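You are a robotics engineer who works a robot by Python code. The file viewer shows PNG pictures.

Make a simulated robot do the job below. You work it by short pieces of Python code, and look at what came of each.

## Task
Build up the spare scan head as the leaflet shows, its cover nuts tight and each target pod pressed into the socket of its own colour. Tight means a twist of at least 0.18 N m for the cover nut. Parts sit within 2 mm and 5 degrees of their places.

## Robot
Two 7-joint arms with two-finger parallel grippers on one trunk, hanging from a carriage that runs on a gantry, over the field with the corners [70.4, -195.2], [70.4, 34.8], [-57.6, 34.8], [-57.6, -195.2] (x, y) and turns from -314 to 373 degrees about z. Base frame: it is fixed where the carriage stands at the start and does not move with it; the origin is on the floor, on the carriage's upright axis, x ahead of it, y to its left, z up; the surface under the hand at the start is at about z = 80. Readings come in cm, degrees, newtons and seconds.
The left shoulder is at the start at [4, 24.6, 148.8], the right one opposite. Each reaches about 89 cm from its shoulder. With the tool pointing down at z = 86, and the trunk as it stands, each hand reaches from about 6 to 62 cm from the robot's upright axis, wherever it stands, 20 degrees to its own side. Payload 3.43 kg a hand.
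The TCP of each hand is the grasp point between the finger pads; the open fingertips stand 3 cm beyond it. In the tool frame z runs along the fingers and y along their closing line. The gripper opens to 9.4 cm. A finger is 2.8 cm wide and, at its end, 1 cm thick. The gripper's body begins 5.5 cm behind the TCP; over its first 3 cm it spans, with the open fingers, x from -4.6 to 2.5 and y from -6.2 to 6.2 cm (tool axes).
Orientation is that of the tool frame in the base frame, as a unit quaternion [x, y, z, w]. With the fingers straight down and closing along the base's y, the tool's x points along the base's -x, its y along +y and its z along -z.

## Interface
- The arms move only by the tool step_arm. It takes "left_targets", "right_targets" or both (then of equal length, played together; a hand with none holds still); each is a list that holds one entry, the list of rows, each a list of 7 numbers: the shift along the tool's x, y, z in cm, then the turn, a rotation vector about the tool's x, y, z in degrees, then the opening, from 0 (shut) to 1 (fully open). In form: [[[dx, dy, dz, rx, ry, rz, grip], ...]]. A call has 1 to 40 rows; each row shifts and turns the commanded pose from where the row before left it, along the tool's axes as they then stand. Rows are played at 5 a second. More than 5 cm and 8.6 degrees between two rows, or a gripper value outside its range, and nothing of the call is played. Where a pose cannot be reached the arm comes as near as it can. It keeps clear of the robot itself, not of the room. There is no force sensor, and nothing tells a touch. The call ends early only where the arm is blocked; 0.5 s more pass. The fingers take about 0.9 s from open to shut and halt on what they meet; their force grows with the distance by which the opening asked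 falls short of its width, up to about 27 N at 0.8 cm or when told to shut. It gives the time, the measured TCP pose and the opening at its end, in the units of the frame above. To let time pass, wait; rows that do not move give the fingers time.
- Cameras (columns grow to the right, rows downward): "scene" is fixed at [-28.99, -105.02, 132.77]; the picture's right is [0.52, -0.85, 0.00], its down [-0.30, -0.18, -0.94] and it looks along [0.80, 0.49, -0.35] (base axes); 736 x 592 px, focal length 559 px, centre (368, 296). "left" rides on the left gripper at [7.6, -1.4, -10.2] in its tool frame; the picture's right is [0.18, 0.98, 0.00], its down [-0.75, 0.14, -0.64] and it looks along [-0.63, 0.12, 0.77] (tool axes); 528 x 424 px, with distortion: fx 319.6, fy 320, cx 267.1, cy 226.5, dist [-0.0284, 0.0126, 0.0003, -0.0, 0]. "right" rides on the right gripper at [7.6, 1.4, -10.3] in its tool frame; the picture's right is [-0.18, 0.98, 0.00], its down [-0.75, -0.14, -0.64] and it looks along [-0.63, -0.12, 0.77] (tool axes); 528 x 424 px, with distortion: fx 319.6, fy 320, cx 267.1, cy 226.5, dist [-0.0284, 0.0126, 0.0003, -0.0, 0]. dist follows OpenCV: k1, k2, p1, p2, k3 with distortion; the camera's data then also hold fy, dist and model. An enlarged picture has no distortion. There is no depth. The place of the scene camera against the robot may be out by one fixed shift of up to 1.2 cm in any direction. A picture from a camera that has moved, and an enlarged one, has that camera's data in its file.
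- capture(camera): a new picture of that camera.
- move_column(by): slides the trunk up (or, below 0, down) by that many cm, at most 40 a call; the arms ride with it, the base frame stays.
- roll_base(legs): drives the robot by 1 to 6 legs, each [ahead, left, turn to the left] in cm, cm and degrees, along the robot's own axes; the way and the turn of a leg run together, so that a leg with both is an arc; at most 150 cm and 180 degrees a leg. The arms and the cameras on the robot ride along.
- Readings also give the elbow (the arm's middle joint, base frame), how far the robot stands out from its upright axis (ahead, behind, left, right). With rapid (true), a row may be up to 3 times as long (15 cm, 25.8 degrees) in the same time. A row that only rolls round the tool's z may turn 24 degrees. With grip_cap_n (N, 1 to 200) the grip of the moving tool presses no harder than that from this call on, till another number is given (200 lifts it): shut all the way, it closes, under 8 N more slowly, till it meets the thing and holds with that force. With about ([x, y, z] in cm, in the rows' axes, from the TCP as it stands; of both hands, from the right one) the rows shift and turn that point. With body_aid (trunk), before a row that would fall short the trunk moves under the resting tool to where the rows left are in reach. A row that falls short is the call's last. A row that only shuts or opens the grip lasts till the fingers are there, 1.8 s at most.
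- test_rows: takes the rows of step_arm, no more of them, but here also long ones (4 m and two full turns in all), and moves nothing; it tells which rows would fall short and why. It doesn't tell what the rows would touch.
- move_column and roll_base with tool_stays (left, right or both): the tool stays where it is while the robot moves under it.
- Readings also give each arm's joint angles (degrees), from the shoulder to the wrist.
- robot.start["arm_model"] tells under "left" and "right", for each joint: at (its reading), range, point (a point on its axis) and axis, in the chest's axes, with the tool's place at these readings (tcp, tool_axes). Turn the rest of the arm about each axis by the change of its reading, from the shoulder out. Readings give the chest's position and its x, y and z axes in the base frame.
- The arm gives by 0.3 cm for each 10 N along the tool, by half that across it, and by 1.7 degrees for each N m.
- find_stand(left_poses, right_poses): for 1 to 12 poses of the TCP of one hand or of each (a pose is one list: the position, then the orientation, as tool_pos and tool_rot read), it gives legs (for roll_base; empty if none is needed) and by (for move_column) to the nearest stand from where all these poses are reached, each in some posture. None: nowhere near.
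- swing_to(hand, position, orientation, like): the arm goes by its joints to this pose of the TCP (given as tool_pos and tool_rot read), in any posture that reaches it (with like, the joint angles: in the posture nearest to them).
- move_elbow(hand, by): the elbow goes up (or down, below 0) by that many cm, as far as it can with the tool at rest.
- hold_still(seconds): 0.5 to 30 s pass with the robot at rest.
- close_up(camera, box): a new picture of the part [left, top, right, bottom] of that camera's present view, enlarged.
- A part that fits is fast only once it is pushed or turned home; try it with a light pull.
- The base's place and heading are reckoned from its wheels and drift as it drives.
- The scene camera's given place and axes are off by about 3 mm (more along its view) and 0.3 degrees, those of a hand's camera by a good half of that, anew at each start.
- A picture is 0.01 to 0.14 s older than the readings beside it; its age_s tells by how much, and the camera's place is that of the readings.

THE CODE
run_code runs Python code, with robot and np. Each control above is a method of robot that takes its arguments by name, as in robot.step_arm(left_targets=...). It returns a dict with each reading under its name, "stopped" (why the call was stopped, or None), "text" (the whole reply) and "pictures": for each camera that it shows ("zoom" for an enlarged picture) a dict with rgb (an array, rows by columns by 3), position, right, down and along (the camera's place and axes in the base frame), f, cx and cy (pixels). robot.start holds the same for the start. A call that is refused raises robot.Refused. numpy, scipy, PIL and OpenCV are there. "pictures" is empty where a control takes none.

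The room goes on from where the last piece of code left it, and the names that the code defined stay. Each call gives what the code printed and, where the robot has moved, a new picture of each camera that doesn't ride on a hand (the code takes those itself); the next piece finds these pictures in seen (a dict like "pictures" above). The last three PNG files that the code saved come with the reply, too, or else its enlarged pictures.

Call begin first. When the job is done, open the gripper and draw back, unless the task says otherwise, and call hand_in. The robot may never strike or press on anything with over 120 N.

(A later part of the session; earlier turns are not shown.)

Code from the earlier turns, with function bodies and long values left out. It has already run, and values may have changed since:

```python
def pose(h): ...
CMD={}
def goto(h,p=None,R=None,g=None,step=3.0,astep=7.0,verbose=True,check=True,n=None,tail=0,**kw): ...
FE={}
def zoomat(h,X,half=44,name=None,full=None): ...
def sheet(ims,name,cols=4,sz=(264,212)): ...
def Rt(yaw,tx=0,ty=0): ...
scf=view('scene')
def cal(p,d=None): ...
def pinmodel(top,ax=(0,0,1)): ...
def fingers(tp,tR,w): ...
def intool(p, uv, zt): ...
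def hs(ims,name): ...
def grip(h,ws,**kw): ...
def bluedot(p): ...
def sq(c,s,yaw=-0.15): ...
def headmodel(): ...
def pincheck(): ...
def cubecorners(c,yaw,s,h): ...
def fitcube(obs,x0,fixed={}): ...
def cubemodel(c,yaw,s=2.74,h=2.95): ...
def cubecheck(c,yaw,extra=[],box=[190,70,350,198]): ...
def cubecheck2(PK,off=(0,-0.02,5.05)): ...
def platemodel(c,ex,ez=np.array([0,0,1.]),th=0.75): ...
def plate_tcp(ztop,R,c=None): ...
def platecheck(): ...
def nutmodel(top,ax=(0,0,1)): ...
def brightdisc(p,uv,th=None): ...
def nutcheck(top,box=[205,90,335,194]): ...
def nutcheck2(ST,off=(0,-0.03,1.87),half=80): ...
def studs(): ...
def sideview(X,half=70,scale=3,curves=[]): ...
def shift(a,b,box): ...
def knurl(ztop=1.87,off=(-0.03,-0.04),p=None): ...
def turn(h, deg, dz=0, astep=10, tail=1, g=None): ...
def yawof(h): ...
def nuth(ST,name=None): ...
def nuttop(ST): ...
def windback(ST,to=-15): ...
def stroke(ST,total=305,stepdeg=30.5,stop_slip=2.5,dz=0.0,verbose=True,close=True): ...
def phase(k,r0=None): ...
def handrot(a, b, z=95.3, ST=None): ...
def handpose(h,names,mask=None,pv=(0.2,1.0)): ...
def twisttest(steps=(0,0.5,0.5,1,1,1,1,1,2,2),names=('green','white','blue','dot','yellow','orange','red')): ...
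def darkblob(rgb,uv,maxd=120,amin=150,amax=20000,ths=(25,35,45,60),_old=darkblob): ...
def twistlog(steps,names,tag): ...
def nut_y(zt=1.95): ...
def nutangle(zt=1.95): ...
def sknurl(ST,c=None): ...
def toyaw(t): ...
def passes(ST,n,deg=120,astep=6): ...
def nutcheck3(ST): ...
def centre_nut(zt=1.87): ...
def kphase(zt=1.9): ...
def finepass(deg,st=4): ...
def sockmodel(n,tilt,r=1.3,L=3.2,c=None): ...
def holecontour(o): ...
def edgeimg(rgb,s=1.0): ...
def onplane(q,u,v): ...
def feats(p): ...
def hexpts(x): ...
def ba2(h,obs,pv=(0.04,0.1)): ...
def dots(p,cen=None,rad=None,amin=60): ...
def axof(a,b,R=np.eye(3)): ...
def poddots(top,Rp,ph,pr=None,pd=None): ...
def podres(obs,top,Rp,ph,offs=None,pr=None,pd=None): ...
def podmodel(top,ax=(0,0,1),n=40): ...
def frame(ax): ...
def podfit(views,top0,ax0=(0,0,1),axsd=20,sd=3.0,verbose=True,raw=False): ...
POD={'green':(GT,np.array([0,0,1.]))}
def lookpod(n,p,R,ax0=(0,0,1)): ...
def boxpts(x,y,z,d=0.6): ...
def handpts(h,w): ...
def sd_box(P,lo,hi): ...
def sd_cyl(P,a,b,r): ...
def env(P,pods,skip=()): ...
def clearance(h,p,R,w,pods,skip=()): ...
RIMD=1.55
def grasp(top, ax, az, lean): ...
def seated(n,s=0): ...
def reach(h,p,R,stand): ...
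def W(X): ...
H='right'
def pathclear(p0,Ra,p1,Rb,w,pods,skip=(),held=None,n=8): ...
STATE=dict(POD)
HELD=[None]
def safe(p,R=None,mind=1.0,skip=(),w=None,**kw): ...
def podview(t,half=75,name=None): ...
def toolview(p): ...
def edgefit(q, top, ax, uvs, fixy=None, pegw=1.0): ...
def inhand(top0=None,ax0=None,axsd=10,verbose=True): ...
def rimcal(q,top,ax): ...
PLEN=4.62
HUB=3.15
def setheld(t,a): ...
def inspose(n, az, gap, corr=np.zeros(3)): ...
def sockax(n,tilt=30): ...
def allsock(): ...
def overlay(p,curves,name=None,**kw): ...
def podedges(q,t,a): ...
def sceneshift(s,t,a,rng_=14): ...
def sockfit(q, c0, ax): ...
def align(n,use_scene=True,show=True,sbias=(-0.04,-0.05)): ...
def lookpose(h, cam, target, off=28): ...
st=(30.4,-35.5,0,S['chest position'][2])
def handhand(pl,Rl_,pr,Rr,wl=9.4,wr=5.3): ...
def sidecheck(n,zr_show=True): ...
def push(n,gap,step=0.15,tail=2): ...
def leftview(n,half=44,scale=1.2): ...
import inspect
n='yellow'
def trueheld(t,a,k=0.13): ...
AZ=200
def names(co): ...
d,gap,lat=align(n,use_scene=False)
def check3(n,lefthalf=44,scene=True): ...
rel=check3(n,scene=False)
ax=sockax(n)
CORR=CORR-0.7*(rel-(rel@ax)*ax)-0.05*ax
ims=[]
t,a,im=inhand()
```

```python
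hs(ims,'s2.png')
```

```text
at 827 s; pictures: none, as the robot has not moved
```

View /tmp/s2.png

```text
The path /tmp/s2.png does not exist. Please provide a valid path.
```

```python
import os; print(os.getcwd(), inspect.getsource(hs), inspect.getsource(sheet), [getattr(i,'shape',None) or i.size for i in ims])
hs(ims[1:],'s.png')
```

```text
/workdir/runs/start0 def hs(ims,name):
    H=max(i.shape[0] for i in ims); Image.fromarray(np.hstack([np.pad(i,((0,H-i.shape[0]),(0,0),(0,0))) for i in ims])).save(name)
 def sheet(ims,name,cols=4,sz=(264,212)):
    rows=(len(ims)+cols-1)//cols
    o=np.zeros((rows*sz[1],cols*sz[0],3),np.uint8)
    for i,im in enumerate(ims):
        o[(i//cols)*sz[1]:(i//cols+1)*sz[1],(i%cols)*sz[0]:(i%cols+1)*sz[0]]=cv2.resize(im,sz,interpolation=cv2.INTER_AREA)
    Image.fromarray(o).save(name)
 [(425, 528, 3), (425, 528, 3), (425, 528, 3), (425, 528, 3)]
at 827 s; pictures: s.png
```

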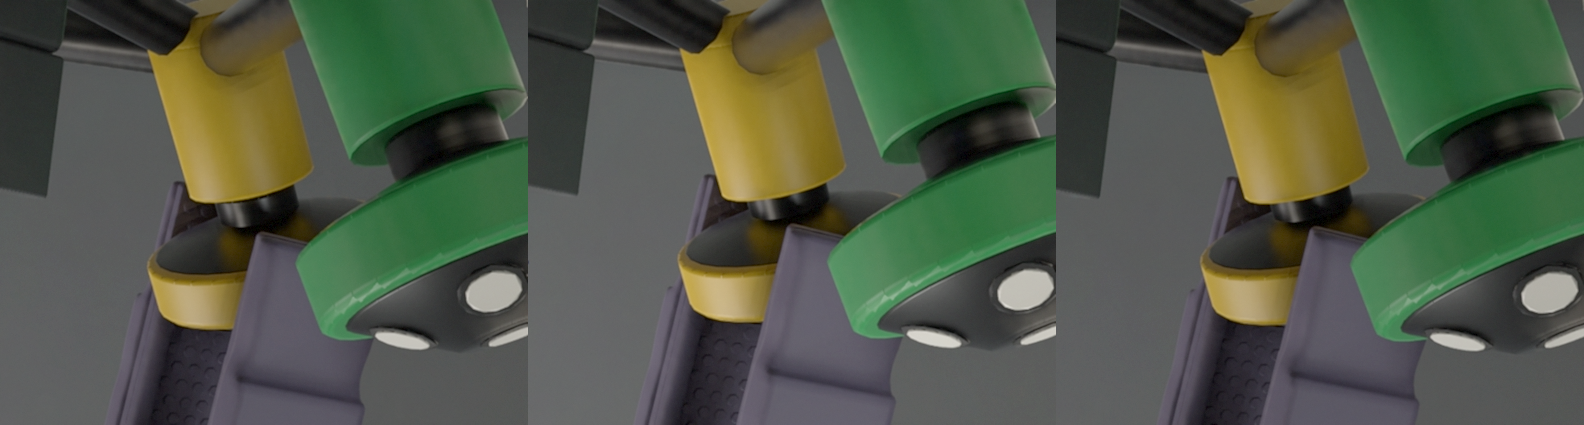

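```python
def letgo(n):
    push(n,-1.7); grip(H,[6.0,6.9,6.9]); HELD[0]=None; ax=sockax(n); STATE[n]=(FE[n]+HUB*ax,ax)
    p_,R_=CMD[H]; goto(H,p_-R_[:,2]*2.5,step=0.8,verbose=False); goto(H,p_-R_[:,2]*7,step=1.5,tail=1)
letgo(n)
i1=overlay(zoomat('left',FE[n]+1.2*ax,half=44),[],None,scale=1.3,gain=1.5)
i2=overlay(zoomat(H,FE[n]+2*ax,half=70),podmodel(*STATE[n])[:3],None,scale=1.3,gain=1.5)
hs([i1,i2],'s.png')
n='red'
gp,gR=grasp(*POD[n],150,30); print(gp,gR,reach(H,gp,gR,st))
```

```text
gap cmd -1.7 lag by reading 0.22 side [ 0.12  0.11 -0.07] w 5.2
width 6.9 t 829.8
right cmd [ 80.678 -53.168 101.776] err [ 0.082  0.108 -0.006] [-0.13  0.12  0.06] w 6.9 t 832.3 q [ 56.  31. -79.  70. -67. -14. 101.]
[ 72.09  -98.79   84.773] [[-0.749  0.5    0.435]
 [ 0.433  0.866 -0.249]
 [-0.502  0.002 -0.865]] (np.float64(30.67341229559306), array([ 27.39 ,  46.301, -82.189,  32.673,  -4.765,  -1.12 , 109.861]))
at 832 s; pictures: scene, s.png
```

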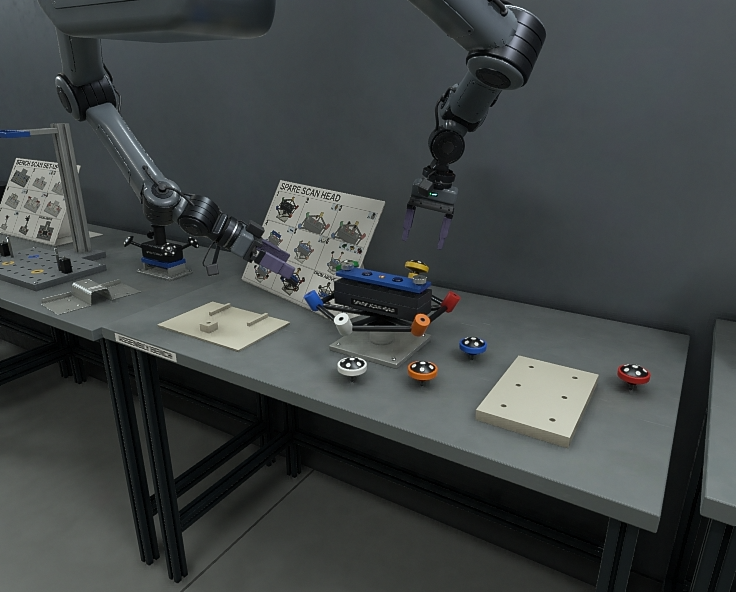

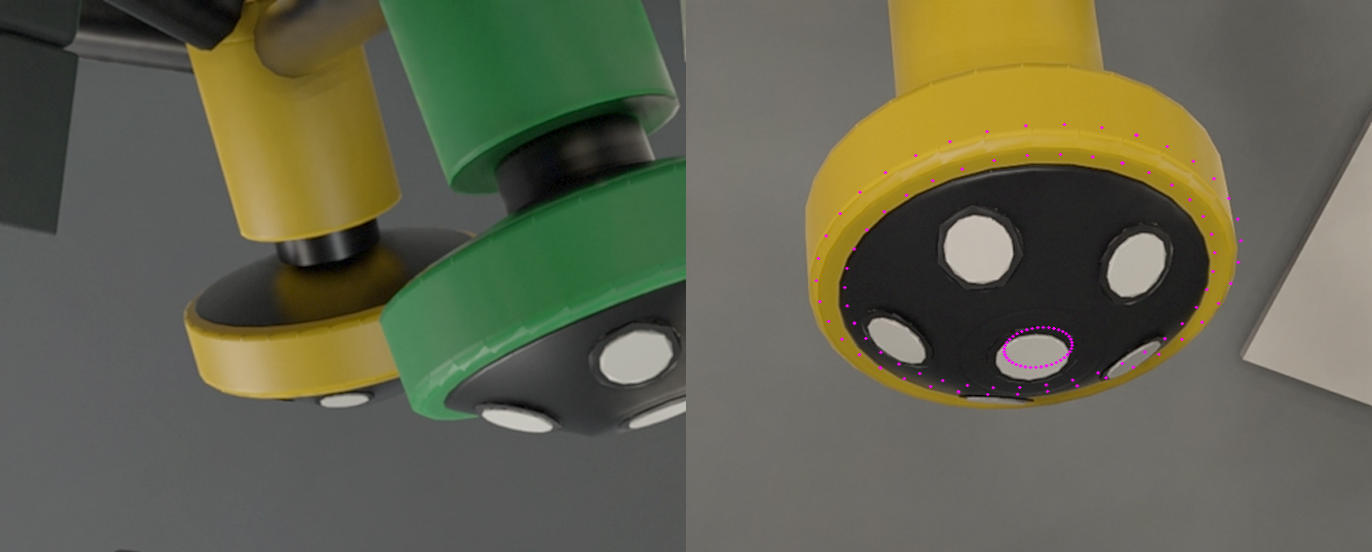

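```python
safe(np.array([78,-62,107.]),step=2.5,g=7.4/9.4)
safe(gp+[0,6,15],gR,step=3)
safe(gp+[0,0,5],gR,step=2,tail=2)
def refine(n):
    top,axx=POD[n]
    z=podview(top-1.5*axx,half=85); s=zoomat('scene',top-1.5*axx,half=61,full=scf)
    t,a,c,k=podfit([z,s],top,axx); t1,a1,c,k=podfit([z],top,axx)
    hs([overlay(z,podmodel(t,a),None,scale=1.3,gain=1.4),overlay(s,podmodel(t,a),None,crop=(t-2*a,140),scale=2,gain=1.4)],'s.png')
    return t,a,t1,a1
t,a,t1,a1=refine(n)
```

```text
right cmd [ 78. -62. 107.] err [ 0.06  0.23 -0.02] [-0.1  -0.1   0.04] w 7.39 t 833.7 q [ 56.  47. -76.  85. -71. -11. 101.]
   clearance (4.76, 'finger', 'pod_yellow')
right cmd [ 72.09  -92.79   99.773] err [0.01  0.16  0.017] [-0.12 -0.08 -0.01] w 7.39 t 836.5 q [ 32.  74. -79.  86. -16. -26. 117.]
   clearance (9.65, 'finger', 'head')
right cmd [ 72.09  -98.79   89.773] err [-0.02   0.24  -0.023] [-0.22 -0.02 -0.01] w 7.39 t 838.2 q [ 28.  59. -80.  54.  -8. -10. 110.]
   clearance (2.72, 'finger', 'pod_red')
top [ 72.608 -99.314  84.699] axis [-0.001 -0.002  1.   ] tilt 0.1 dots [4, 4] cost 10.9
top [ 72.6   -99.495  84.587] axis [ 0.002 -0.005  1.   ] tilt 0.3 dots [4] cost 0.1
at 838 s; pictures: scene, s.png
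```

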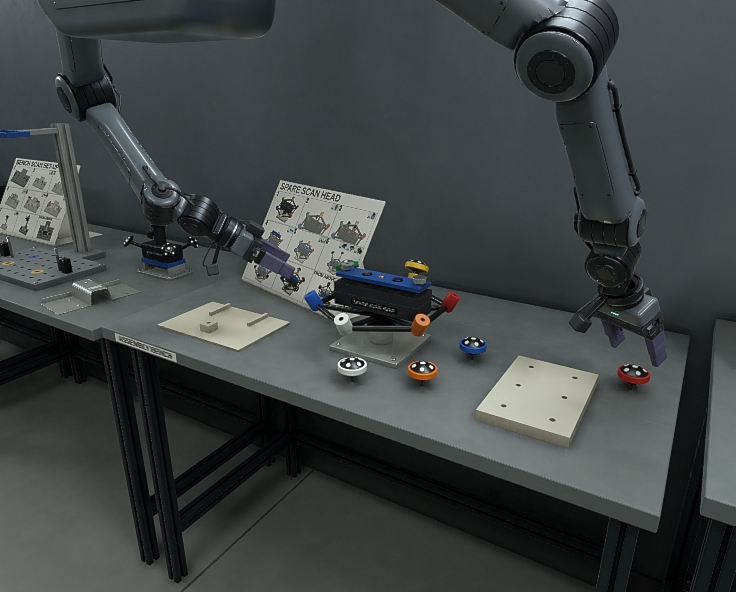

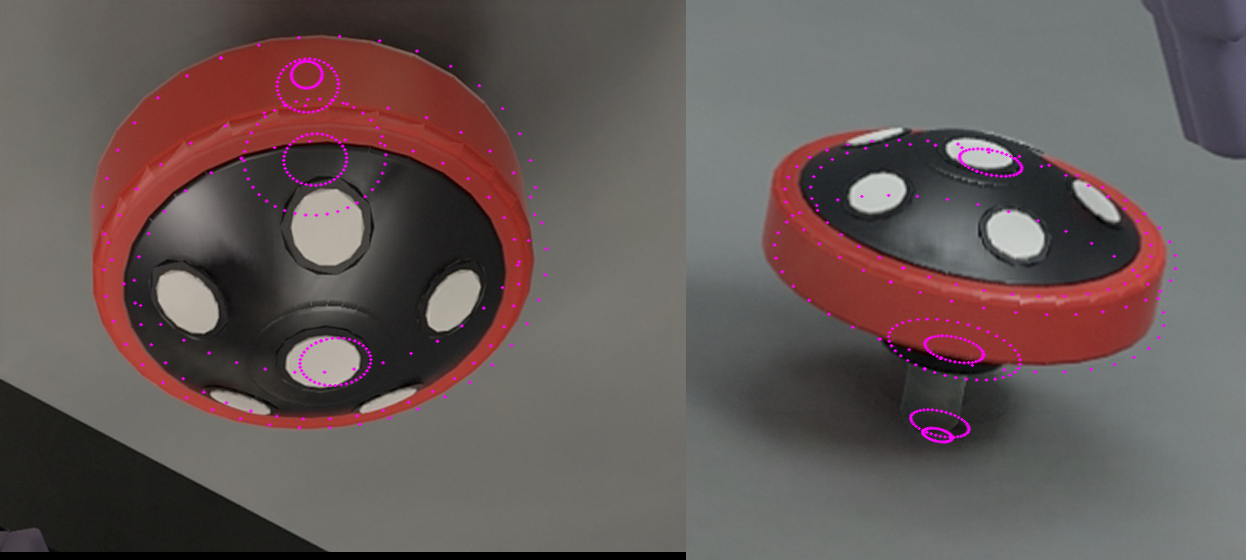

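```python
POD[n]=(t1+[0,0,0.04],np.array([0,0,1.])); STATE.pop(n)
gp,gR=grasp(*POD[n],150,30); print(gp)
safe(gp,gR,step=0.7,tail=2,mind=0.8)
t,a,im=inhand(); s=zoomat('scene',gp-[0,0,1.5],half=61,full=scf)
hs([im,overlay(s,podmodel(*POD[n]),None,scale=1.1,gain=1.4)],'s.png')
```

```text
[ 71.777 -99.02   84.722]
right cmd [ 71.777 -99.02   84.722] err [-0.077  0.24   0.038] [-0.17 -0.19 -0.01] w 7.39 t 840.3 q [ 26.  46. -80.  32.  -5.  -1. 108.]
   clearance (1.32, 'finger', 'table')
dots [4] cost 4.7 rim [-0.089  0.054  2.123] tip [1.456 0.027 4.845] lean 29.57 side 0.5
edges 0.008 -0.010 0.003 rim [0.078 0.084 1.914] tip [1.655 0.079 4.618] lean 30.26 side 0.08
at 840 s; pictures: scene, s.png
```

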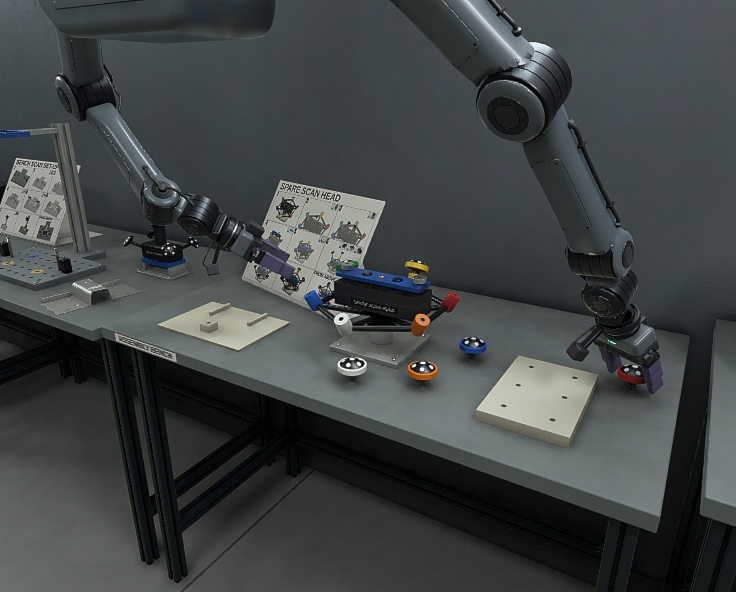

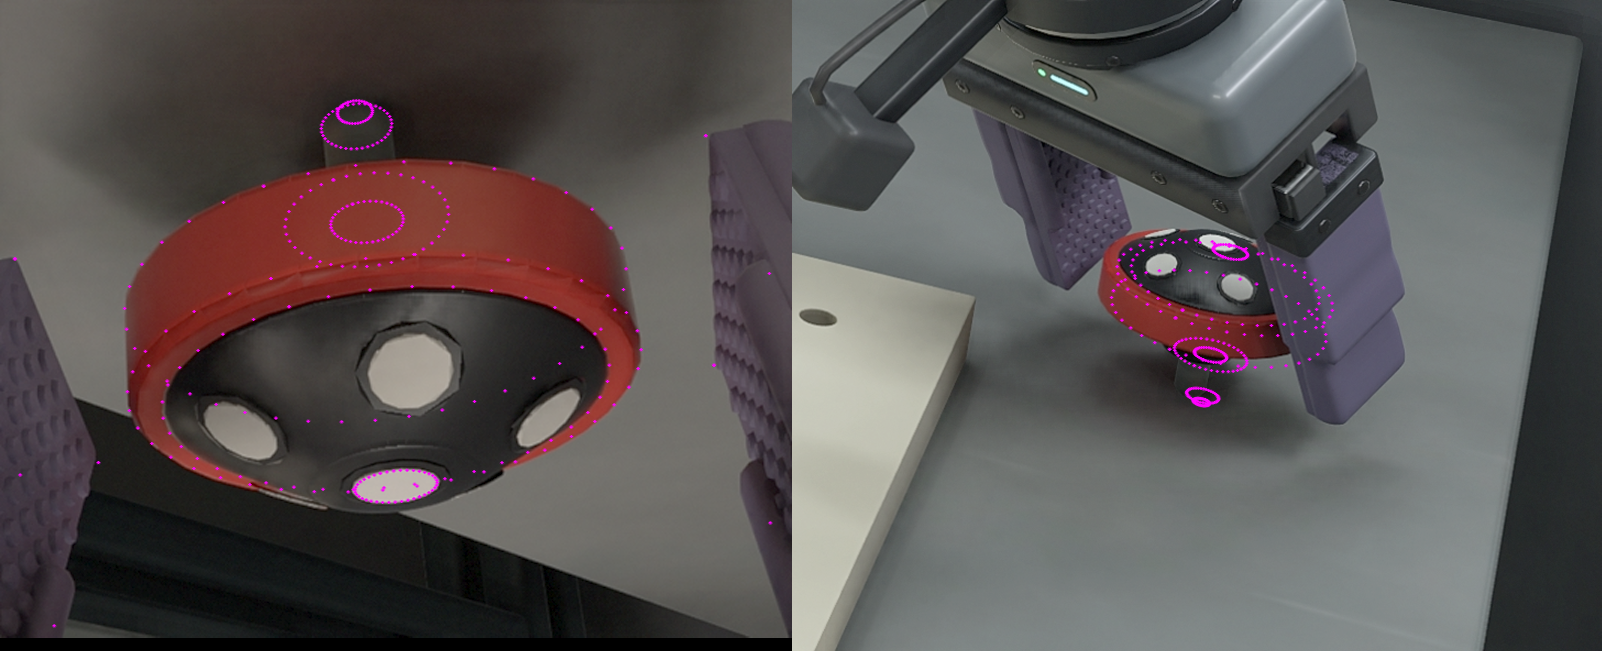

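```python
def take(t,a):
    p_,R_=CMD[H]; rim=t-RIMD*a
    goto(H,p_+R_@np.array([0,rim[1]-0.025,0]),tail=1,verbose=False)
    grip(H,[6.4,5.9,5.55,5.2,4.7,4.0,2.0,0,0])
    p_,R_=CMD[H]
    goto(H,p_+[0,0,1.5],step=0.5,verbose=False); goto(H,p_+[0,0,7],step=1.5,tail=2)
    t,a,im=inhand(); s=zoomat('scene',CMD[H][0]-[0,0,1.5],half=61,full=scf); tp,tR=CMD[H]
    trueheld(t,a); t,a=HELD[0]
    hs([im,overlay(s,podmodel(pose(H)[0]+tR@t,tR@a),None,scale=1.1,gain=1.4)],'s.png')
take(t,a)
```

```text
width 5.22 t 843.6
right cmd [ 71.807 -98.969  91.722] err [-0.087  0.189  0.048] [-0.17 -0.19 -0.01] w 5.21 t 846.0 q [ 28.  62. -80.  59.  -8. -12. 111.]
dots [4] cost 0.6 rim [ 0.103 -0.014  1.928] tip [ 1.76  -0.045  4.583] lean 31.97 side 0.57
edges 0.008 -0.009 0.020 rim [0.163 0.02  1.825] tip [1.775 0.019 4.508] lean 31.0 side 0.03
held rim [0.095 0.007 1.936]
at 846 s; pictures: scene, s.png
```

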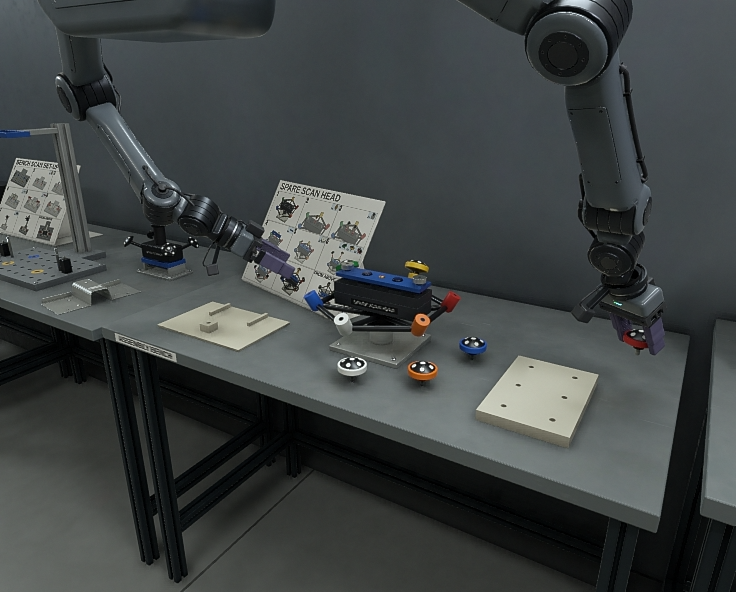

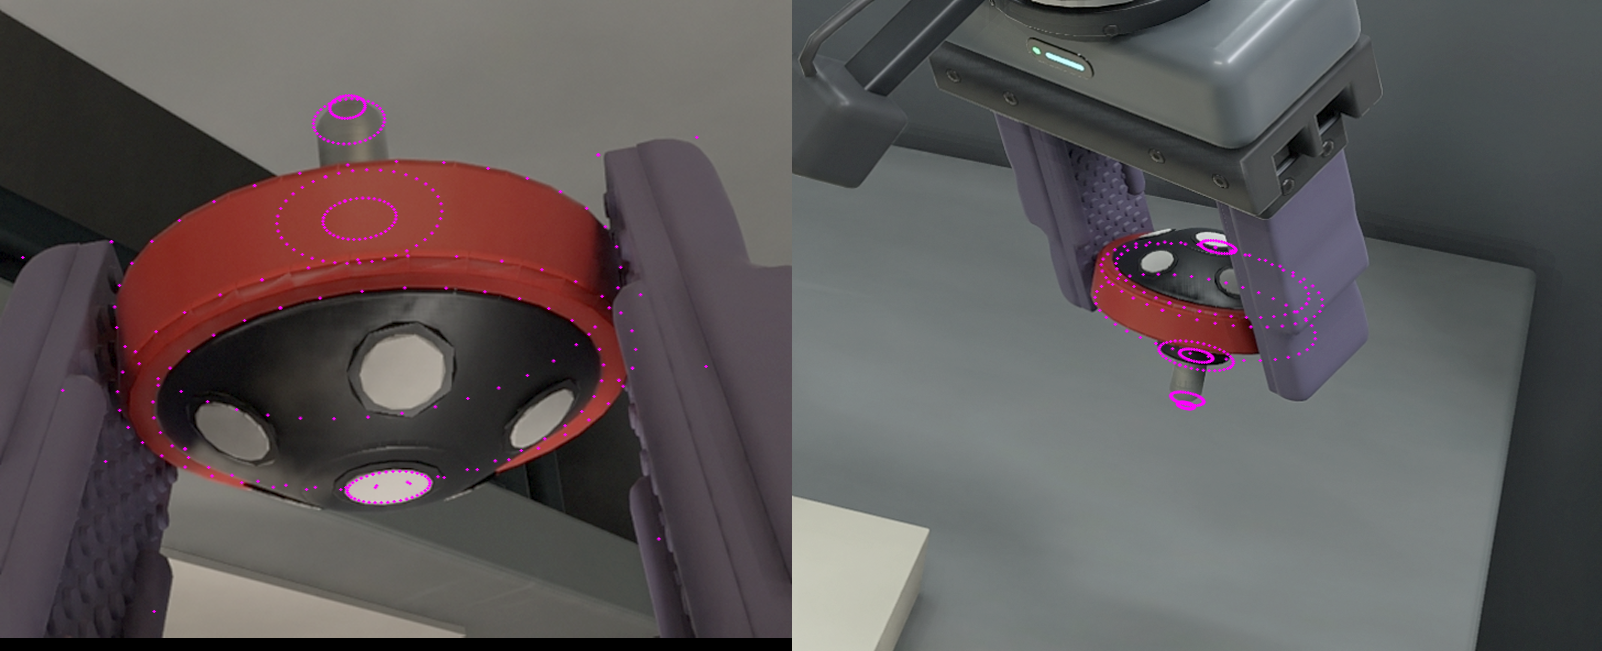

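```python
AZ=150; CORR=np.zeros(3); ax=sockax(n)
p,Ri=inspose(n,AZ,6); print(p,reach(H,p,Ri,st))
safe(np.array([72.5,-90,103.]),step=2.5)
safe(p,Ri,step=2.5)
p,Ri=inspose(n,AZ,2.5); safe(p,Ri,step=1.2,tail=2)
d,gap,lat=align(n)
```

```text
[ 74.262 -68.554 101.279] (np.float64(33.50449994942909), array([ 39.81 ,  61.087, -72.756,  94.601, -45.576, -17.974, 138.496]))
right cmd [ 72.5 -90.  103. ] err [-0.06  0.08  0.02] [-0.17 -0.19 -0.01] w 5.21 t 847.7 q [ 31.  77. -74.  94. -21. -31. 119.]
   clearance (6.83, 'held', 'table')
right cmd [ 74.262 -68.554 101.279] err [-0.042  0.174 -0.099] [-0.2  -0.12  0.12] w 5.21 t 850.0 q [ 38.  60. -71.  94. -46. -19. 137.]
   clearance (6.0, 'held', 'sock_red')
right cmd [ 73.385 -67.039  98.248] err [-0.055  0.149 -0.158] [-0.19 -0.11  0.01] w 5.21 t 851.0 q [ 37.  58. -74.  92. -41. -20. 136.]
   clearance (2.5, 'held', 'sock_red')
hole score 14.4 widths [1.39  1.394] range err -0.09 reading [-0.055  0.149 -0.158] scene du -0.20 dv 0.14
hand offset [-0.096  0.157 -0.191] res [ 0.1 -0.1  0.4  0.1 -0.4 -0.2] gap 2.24 lateral [-0.031  0.046  0.032] 0.064
at 851 s; pictures: scene, s.png
```

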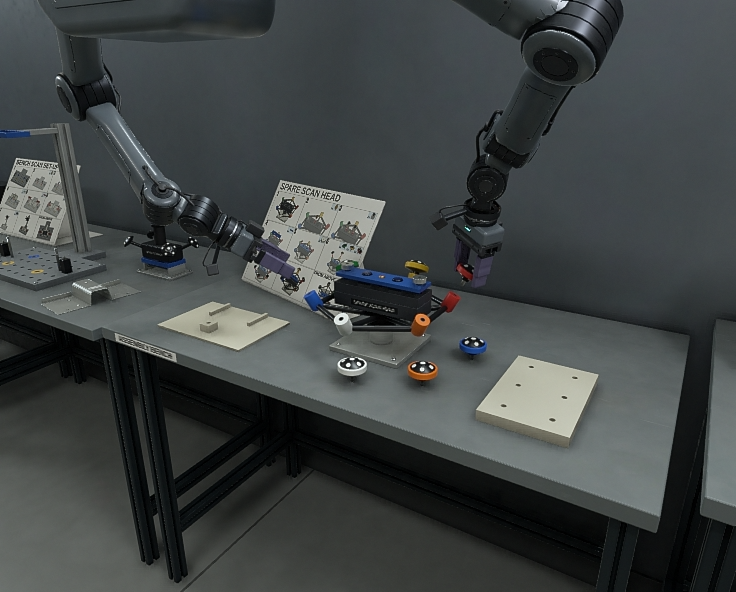

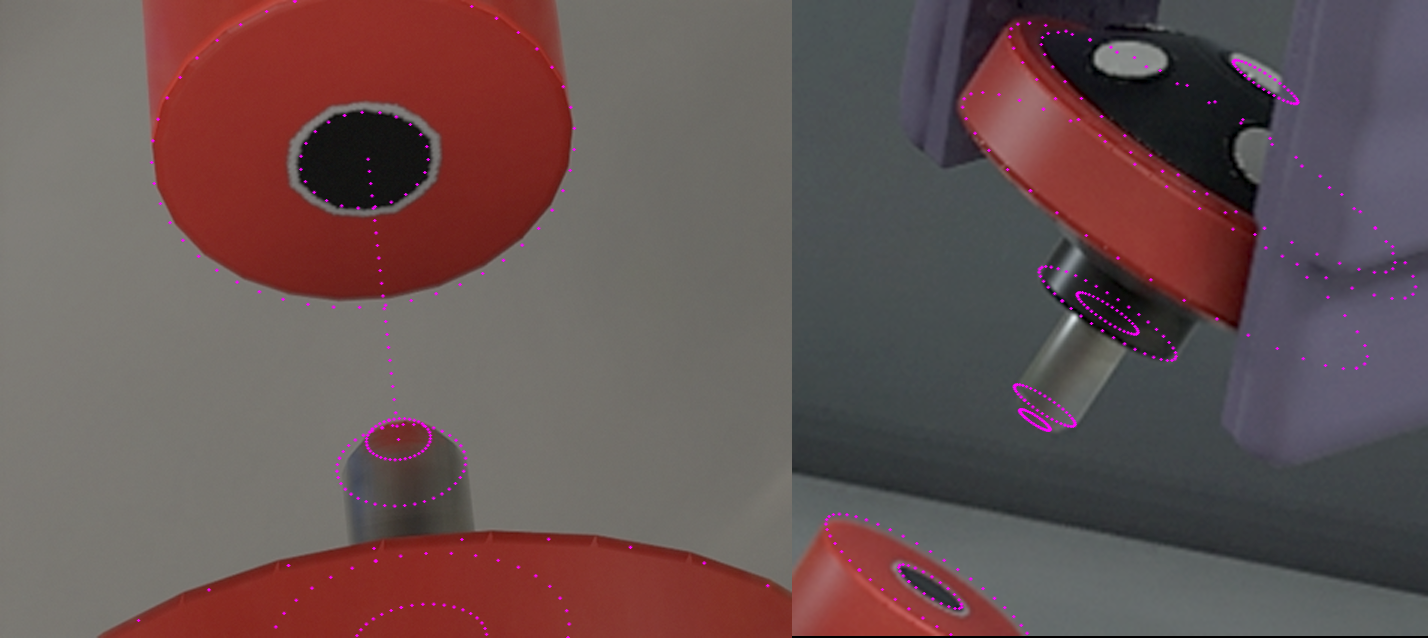

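```python
CORR=-d
goto(H,inspose(n,AZ,0.7,CORR)[0],step=0.5,tail=2)
rel=check3(n,lefthalf=0)
```

```text
right cmd [ 73.031 -66.418  96.881] err [-0.011  0.108 -0.061] [-0.19 -0.11  0.01] w 5.21 t 852.3 q [ 36.  56. -75.  90. -40. -20. 135.]
right cam: gap 0.8 lateral [ 0.082 -0.013 -0.03 ] widths [1.375 1.37 ] score 12.1
at 852 s; pictures: scene, s.png
```

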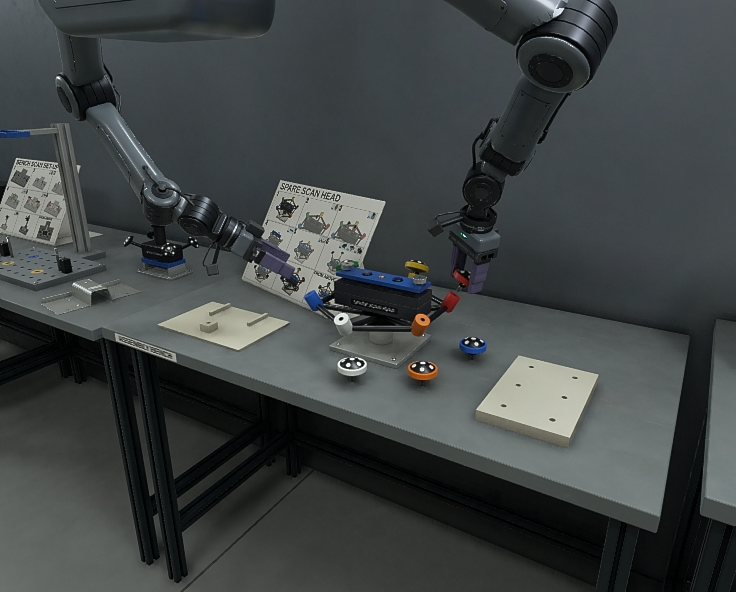

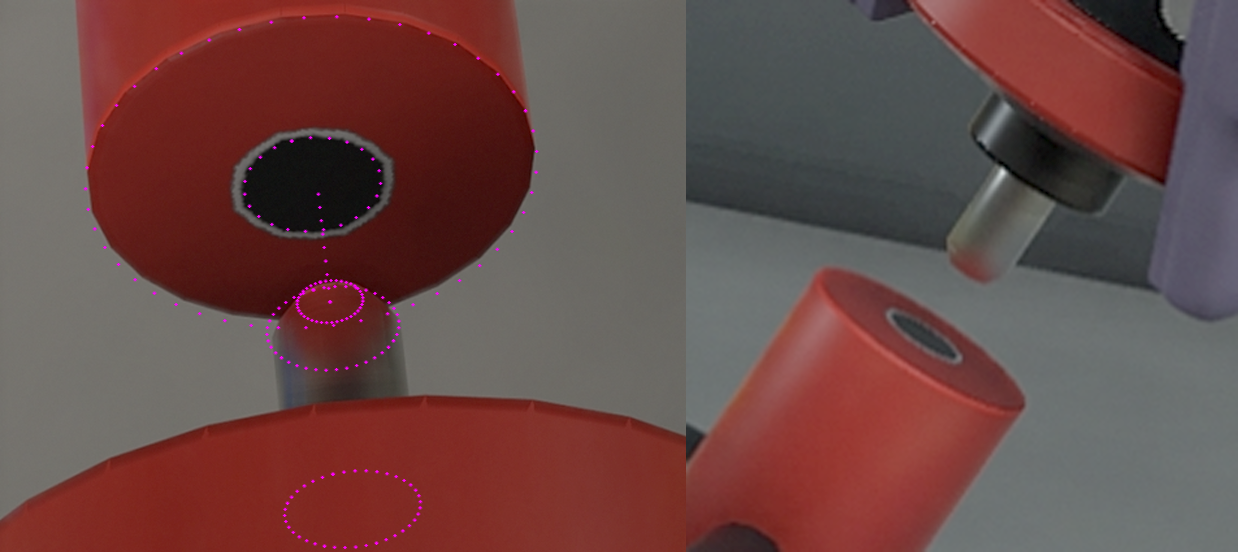

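```python
ty_=CMD[H][1][:,1]; CORR=CORR-((rel-(rel@ax)*ax)@ty_)*ty_-0.07*ax
def sv(n,crop=80,scale=2.2): 
    X=FE[n]+0.6*sockax(n); return overlay(zoomat('scene',X,half=61,full=scf),[],None,crop=(X,crop),scale=scale,gain=1.7)
ims=[]
for g_ in(0.1,-0.6,-1.1):
    push(n,g_); ims.append(sv(n))
hs(ims,'s.png')
t,a,im=inhand()
```

```text
gap cmd 0.1 lag by reading 0.09 side [0.05 0.11 0.04] w 5.21
gap cmd -0.6 lag by reading 0.19 side [-0.18  0.    0.05] w 5.21
gap cmd -1.1 lag by reading 0.22 side [-0.04  0.02  0.02] w 5.21
dots [4] cost 11.3 rim [-0.244  0.007  2.292] tip [1.208 0.023 5.065] lean 27.63 side -0.28
edges 0.013 -0.012 0.029 rim [0.131 0.01  1.836] tip [ 1.699 -0.01   4.544] lean 30.07 side 0.38
at 857 s; pictures: scene, s.png
```

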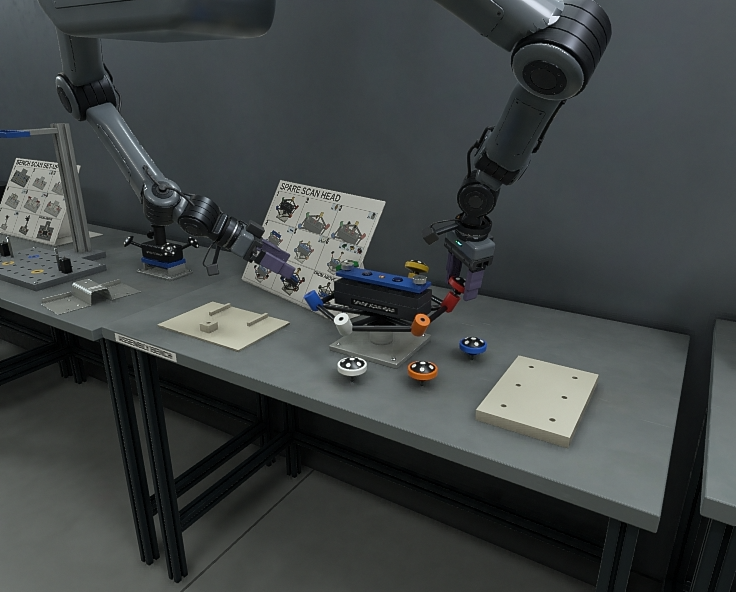

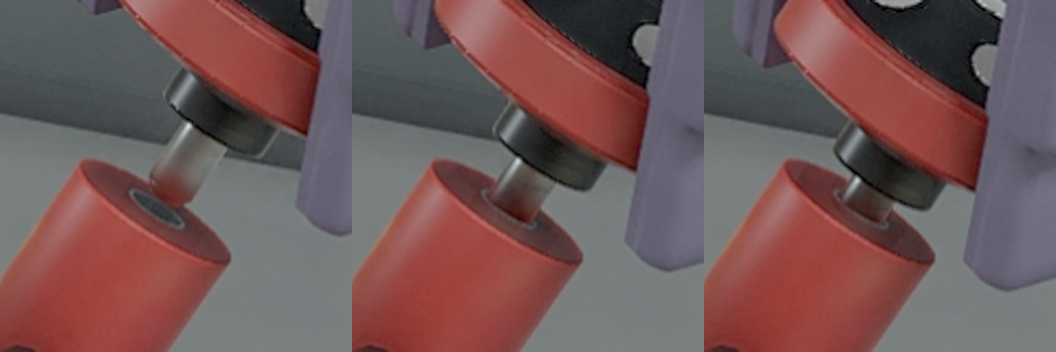

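```python
ims=[]
for g_ in(-1.5,-1.8,-2.05,-2.3):
    push(n,g_); ims.append(sv(n))
hs(ims,'s.png')
t,a,im=inhand()
```

```text
right cmd [ 72.453 -65.452  94.909] err [ 0.087 -0.028  0.451] [-0.16  0.    0.02] w 5.21 t 857.7 q [ 34.  54. -75.  88. -38. -21. 134.]
gap cmd -1.5 lag by reading 0.61 side [0.   0.09 0.05] w 5.21
gap cmd -1.8 lag by reading 0.45 side [0.02 0.02 0.  ] w 5.21
right cmd [ 72.315 -65.214  94.433] err [-0.015 -0.156  0.367] [-0.19 -0.11  0.01] w 5.21 t 859.7 q [ 34.  54. -75.  88. -37. -21. 134.]
gap cmd -2.05 lag by reading 0.57 side [-0.09 -0.05 -0.  ] w 5.21
right cmd [ 72.252 -65.106  94.216] err [ 0.048 -0.254  0.574] [-0.22 -0.22 -0.01] w 5.21 t 860.6 q [ 34.  54. -75.  88. -37. -21. 134.]
gap cmd -2.3 lag by reading 0.81 side [-0.09 -0.05  0.  ] w 5.21
dots [3] cost 0.4 rim [0.133 0.144 1.742] tip [1.666 0.264 4.468] lean 29.33 side -2.18
edges -0.005 -0.004 0.026 rim [0.07  0.125 1.821] tip [1.597 0.257 4.551] lean 29.23 side -2.42
at 861 s; pictures: scene, s.png
```

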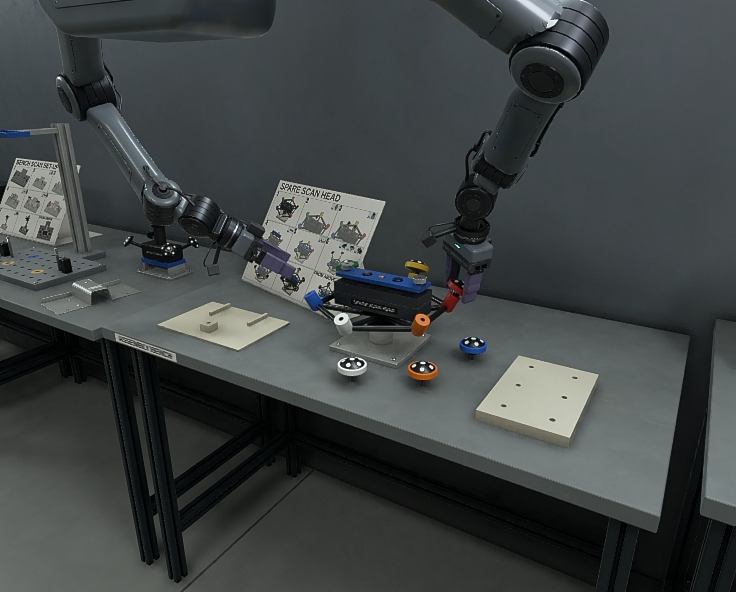

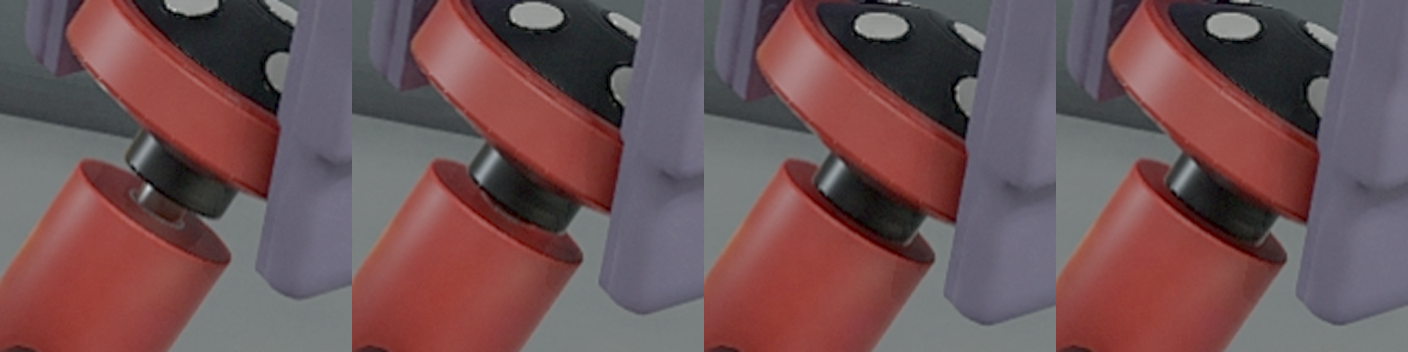

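```python
letgo(n); i1=sv(n,crop=110,scale=2.5); hs([i1],'s1.png')
n='orange'
gp,gR=grasp(*POD[n],210,30); print(gp,reach(H,gp,gR,st))
safe(np.array([68,-70,105.]),step=2.5,g=7.4/9.4)
safe(gp+[-2,-3,15],gR,step=3)
safe(gp+[0,0,5],gR,step=2,tail=2)
t,a,t1,a1=refine(n)
```

```text
gap cmd -1.7 lag by reading 0.22 side [-0.09 -0.05  0.  ] w 5.21
width 6.9 t 863.5
right cmd [ 70.873 -66.716 101.432] err [0.007 0.126 0.038] [-0.22 -0.22 -0.01] w 6.9 t 866.0 q [ 36.  63. -73. 102. -43. -22. 141.]
[ 53.281 -66.821  84.825] (np.float64(55.786621868273144), array([  5.564,  57.455, -84.888,  88.213,  15.787, -14.381,  52.396]))
right cmd [ 68. -70. 105.] err [0.06 0.04 0.04] [-0.22 -0.22 -0.01] w 7.41 t 867.1 q [ 35.  72. -72. 110. -44. -20. 142.]
   clearance (4.62, 'finger', 'pod_red')
right cmd [ 51.281 -69.821  99.825] err [ 0.029  0.141 -0.115] [-0.21 -0.21 -0.19] w 7.41 t 869.1 q [ 10.  82. -90. 119.  18. -21.  53.]
   clearance (5.03, 'finger', 'head')
right cmd [ 53.281 -66.821  89.825] err [ 0.029  0.061 -0.185] [-0.21 -0.21 -0.19] w 7.41 t 870.9 q [ 11.  64. -92.  99.  17. -19.  54.]
   clearance (2.74, 'finger', 'pod_orange')
top [ 53.97  -66.303  84.797] axis [0.001 0.001 1.   ] tilt 0.1 dots [4, 4] cost 1.6
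top [ 53.968 -66.289  84.773] axis [0.002 0.    1.   ] tilt 0.1 dots [4] cost 0.0
at 871 s; pictures: scene, s1.png, s.png
```

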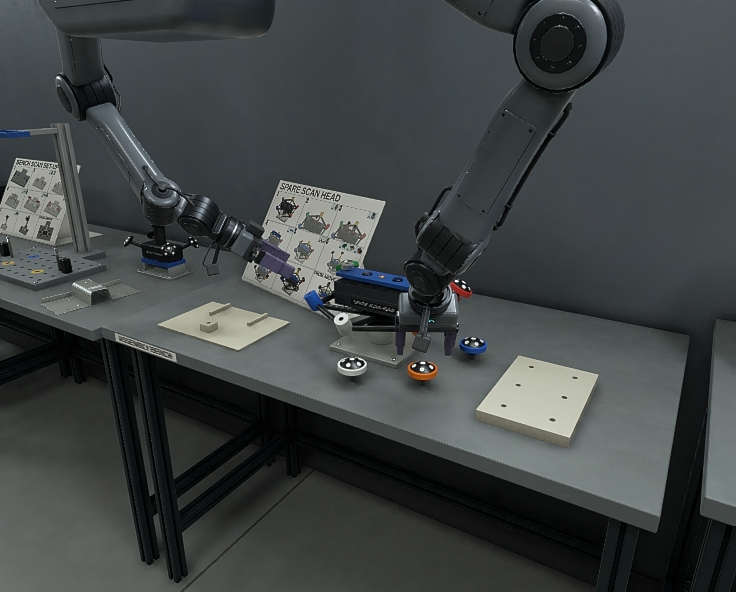

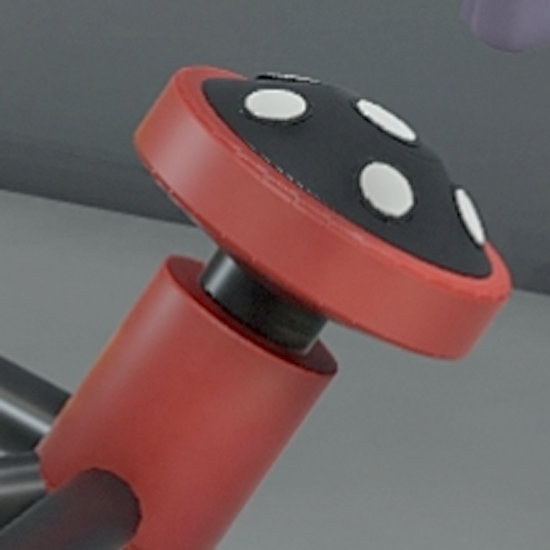

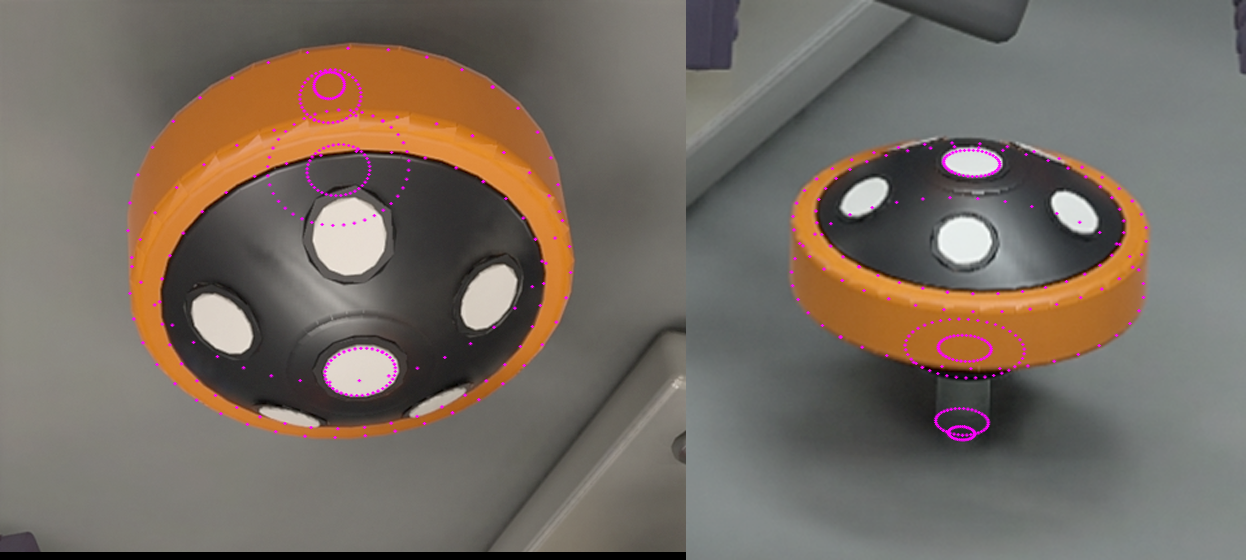

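```python
POD[n]=(t1,np.array([0,0,1.])); STATE.pop(n)
gp,gR=grasp(*POD[n],210,30); print(gp)
safe(gp,gR,step=0.7,tail=2,mind=0.8)
t,a,im=inhand(); rim=t-RIMD*a
if abs(rim[1])<0.25 and abs(rim[0])<0.3 and abs(rim[2]-2)<0.3: take(t,a)
else: hs([im],'s.png')
```

```text
[ 53.146 -66.764  84.869]
right cmd [ 53.146 -66.764  84.869] err [-0.026 -0.016 -0.059] [-0.29 -0.08 -0.19] w 7.41 t 872.9 q [ 10.  57. -91.  87.  18. -15.  55.]
   clearance (1.47, 'finger', 'table')
dots [4] cost 7.9 rim [-0.097  0.08   2.227] tip [1.402 0.078 4.975] lean 28.62 side 0.03
edges 0.008 -0.009 0.002 rim [0.139 0.101 1.94 ] tip [1.706 0.102 4.65 ] lean 30.03 side -0.01
width 5.19 t 876.2
right cmd [ 53.108 -66.698  91.869] err [0.032 0.218 0.021] [-0.29 -0.08 -0.19] w 5.19 t 878.6 q [ 12.  67. -92. 104.  17. -21.  54.]
dots [4] cost 26.4 rim [-0.229 -0.059  2.332] tip [ 1.203 -0.026  5.115] lean 27.23 side -0.6
edges 0.007 -0.011 0.021 rim [0.118 0.024 1.954] tip [1.683 0.042 4.665] lean 30.01 side -0.33
held rim [0.05  0.01  2.065]
at 879 s; pictures: scene, s.png
```

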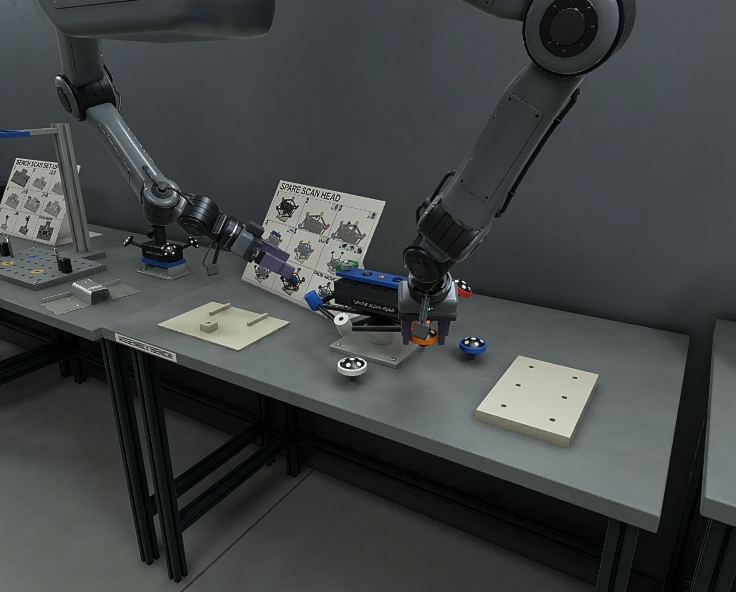

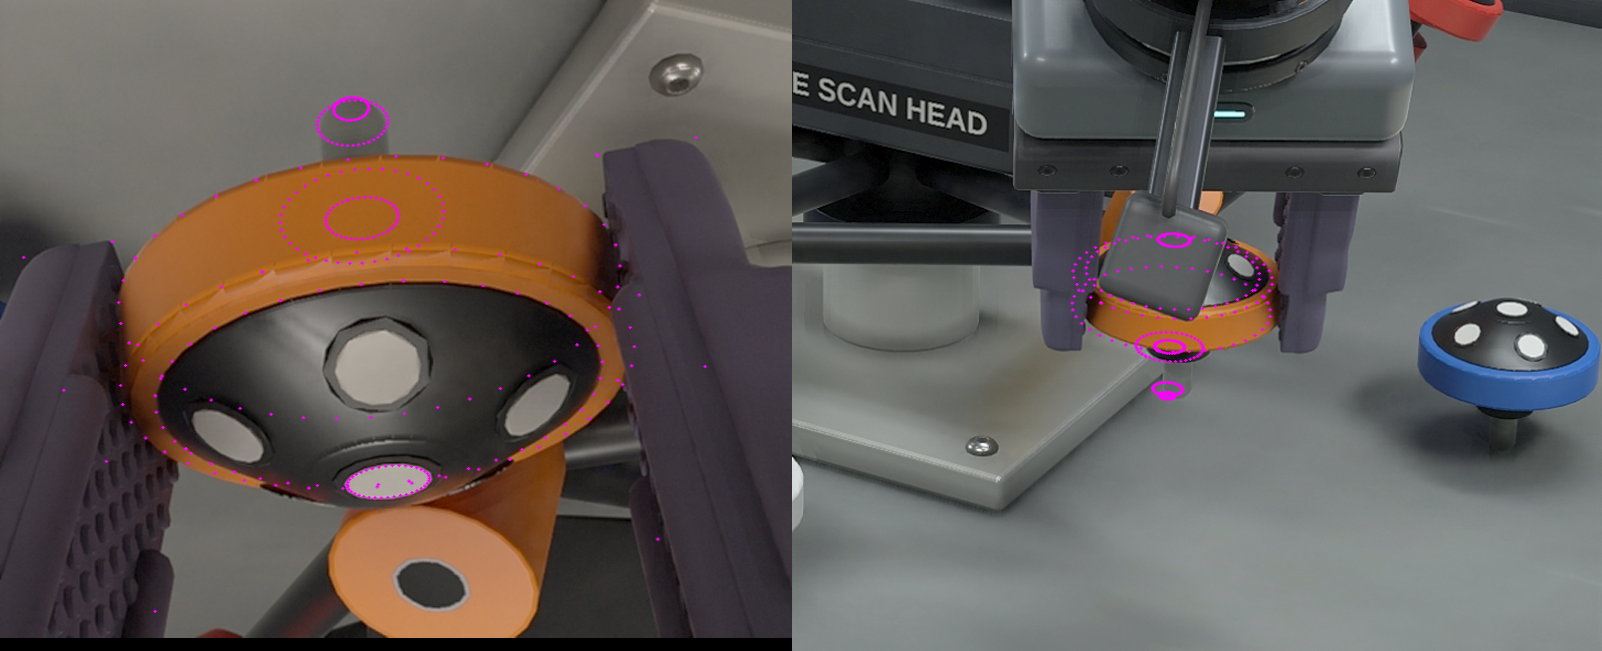

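```python
tp,tR=CMD[H]
print(pathclear(tp-[0,0,7],tR,tp,tR,5.2,STATE,(),HELD[0],n=15))
AZ=45; CORR=np.zeros(3); ax=sockax(n)
safe(tp+[-3,-2,0],step=1.0,mind=0.1)
safe(np.array([50,-69,105.]),step=2.5)
p,Ri=inspose(n,AZ,6); print(p,reach(H,p,Ri,st))
safe(np.array([52,-70,106.]),Rt(130),step=2.5)
safe(p+[0,0,2],Ri,step=2.5)
p,Ri=inspose(n,AZ,2.5); safe(p,Ri,step=1.2,tail=2)
d,gap,lat=align(n)
```

```text
(-0.12, 'held', 'table')
right cmd [ 50.108 -68.698  91.869] err [-0.048  0.028  0.101] [-0.29 -0.08 -0.19] w 5.19 t 879.9 q [  8.  70. -93. 104.  22. -18.  52.]
   clearance (0.27, 'held', 'sock_orange')
right cmd [ 50. -69. 105.] err [0.07 0.2  0.05] [-0.29 -0.08 -0.19] w 5.19 t 881.5 q [  9.  89. -90. 129.  19. -24.  51.]
   clearance (3.72, 'held', 'sock_orange')
[ 55.377 -68.373 101.463] (np.float64(29.2646946120082), array([  56.857,   69.068, -105.334,  114.735,  -52.425,  -19.759,  -97.242]))
right cmd [ 52. -70. 106.] err [0.12 0.2  0.  ] [0.   0.   0.05] w 5.19 t 885.2 q [ 31.  79. -78. 129. -57. -35.  -2.]
   clearance (11.01, 'finger', 'head')
right cmd [ 55.377 -68.373 103.463] err [-0.037  0.213 -0.013] [ 0.04 -0.08 -0.03] w 5.19 t 888.0 q [ 36.  71. -78. 117. -62. -22. -98.]
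   clearance (7.73, 'held', 'sock_orange')
right cmd [ 56.25  -66.857  98.432] err [0.01  0.117 0.068] [-0.11 -0.02 -0.02] w 5.19 t 890.3 q [  36.   64.  -82.  108.  -57.  -24. -102.]
   clearance (2.5, 'held', 'sock_orange')
hole score 13.8 widths [1.39  1.374] range err 0.04 reading [0.01  0.117 0.068] scene du -0.02 dv -0.15
hand offset [0.097 0.163 0.046] res [-0.4 -0.1 -0.4 -0.1 -1.8 -0. ] gap 2.44 lateral [0.083 0.139 0.094] 0.187
at 890 s; pictures: scene, s.png
```

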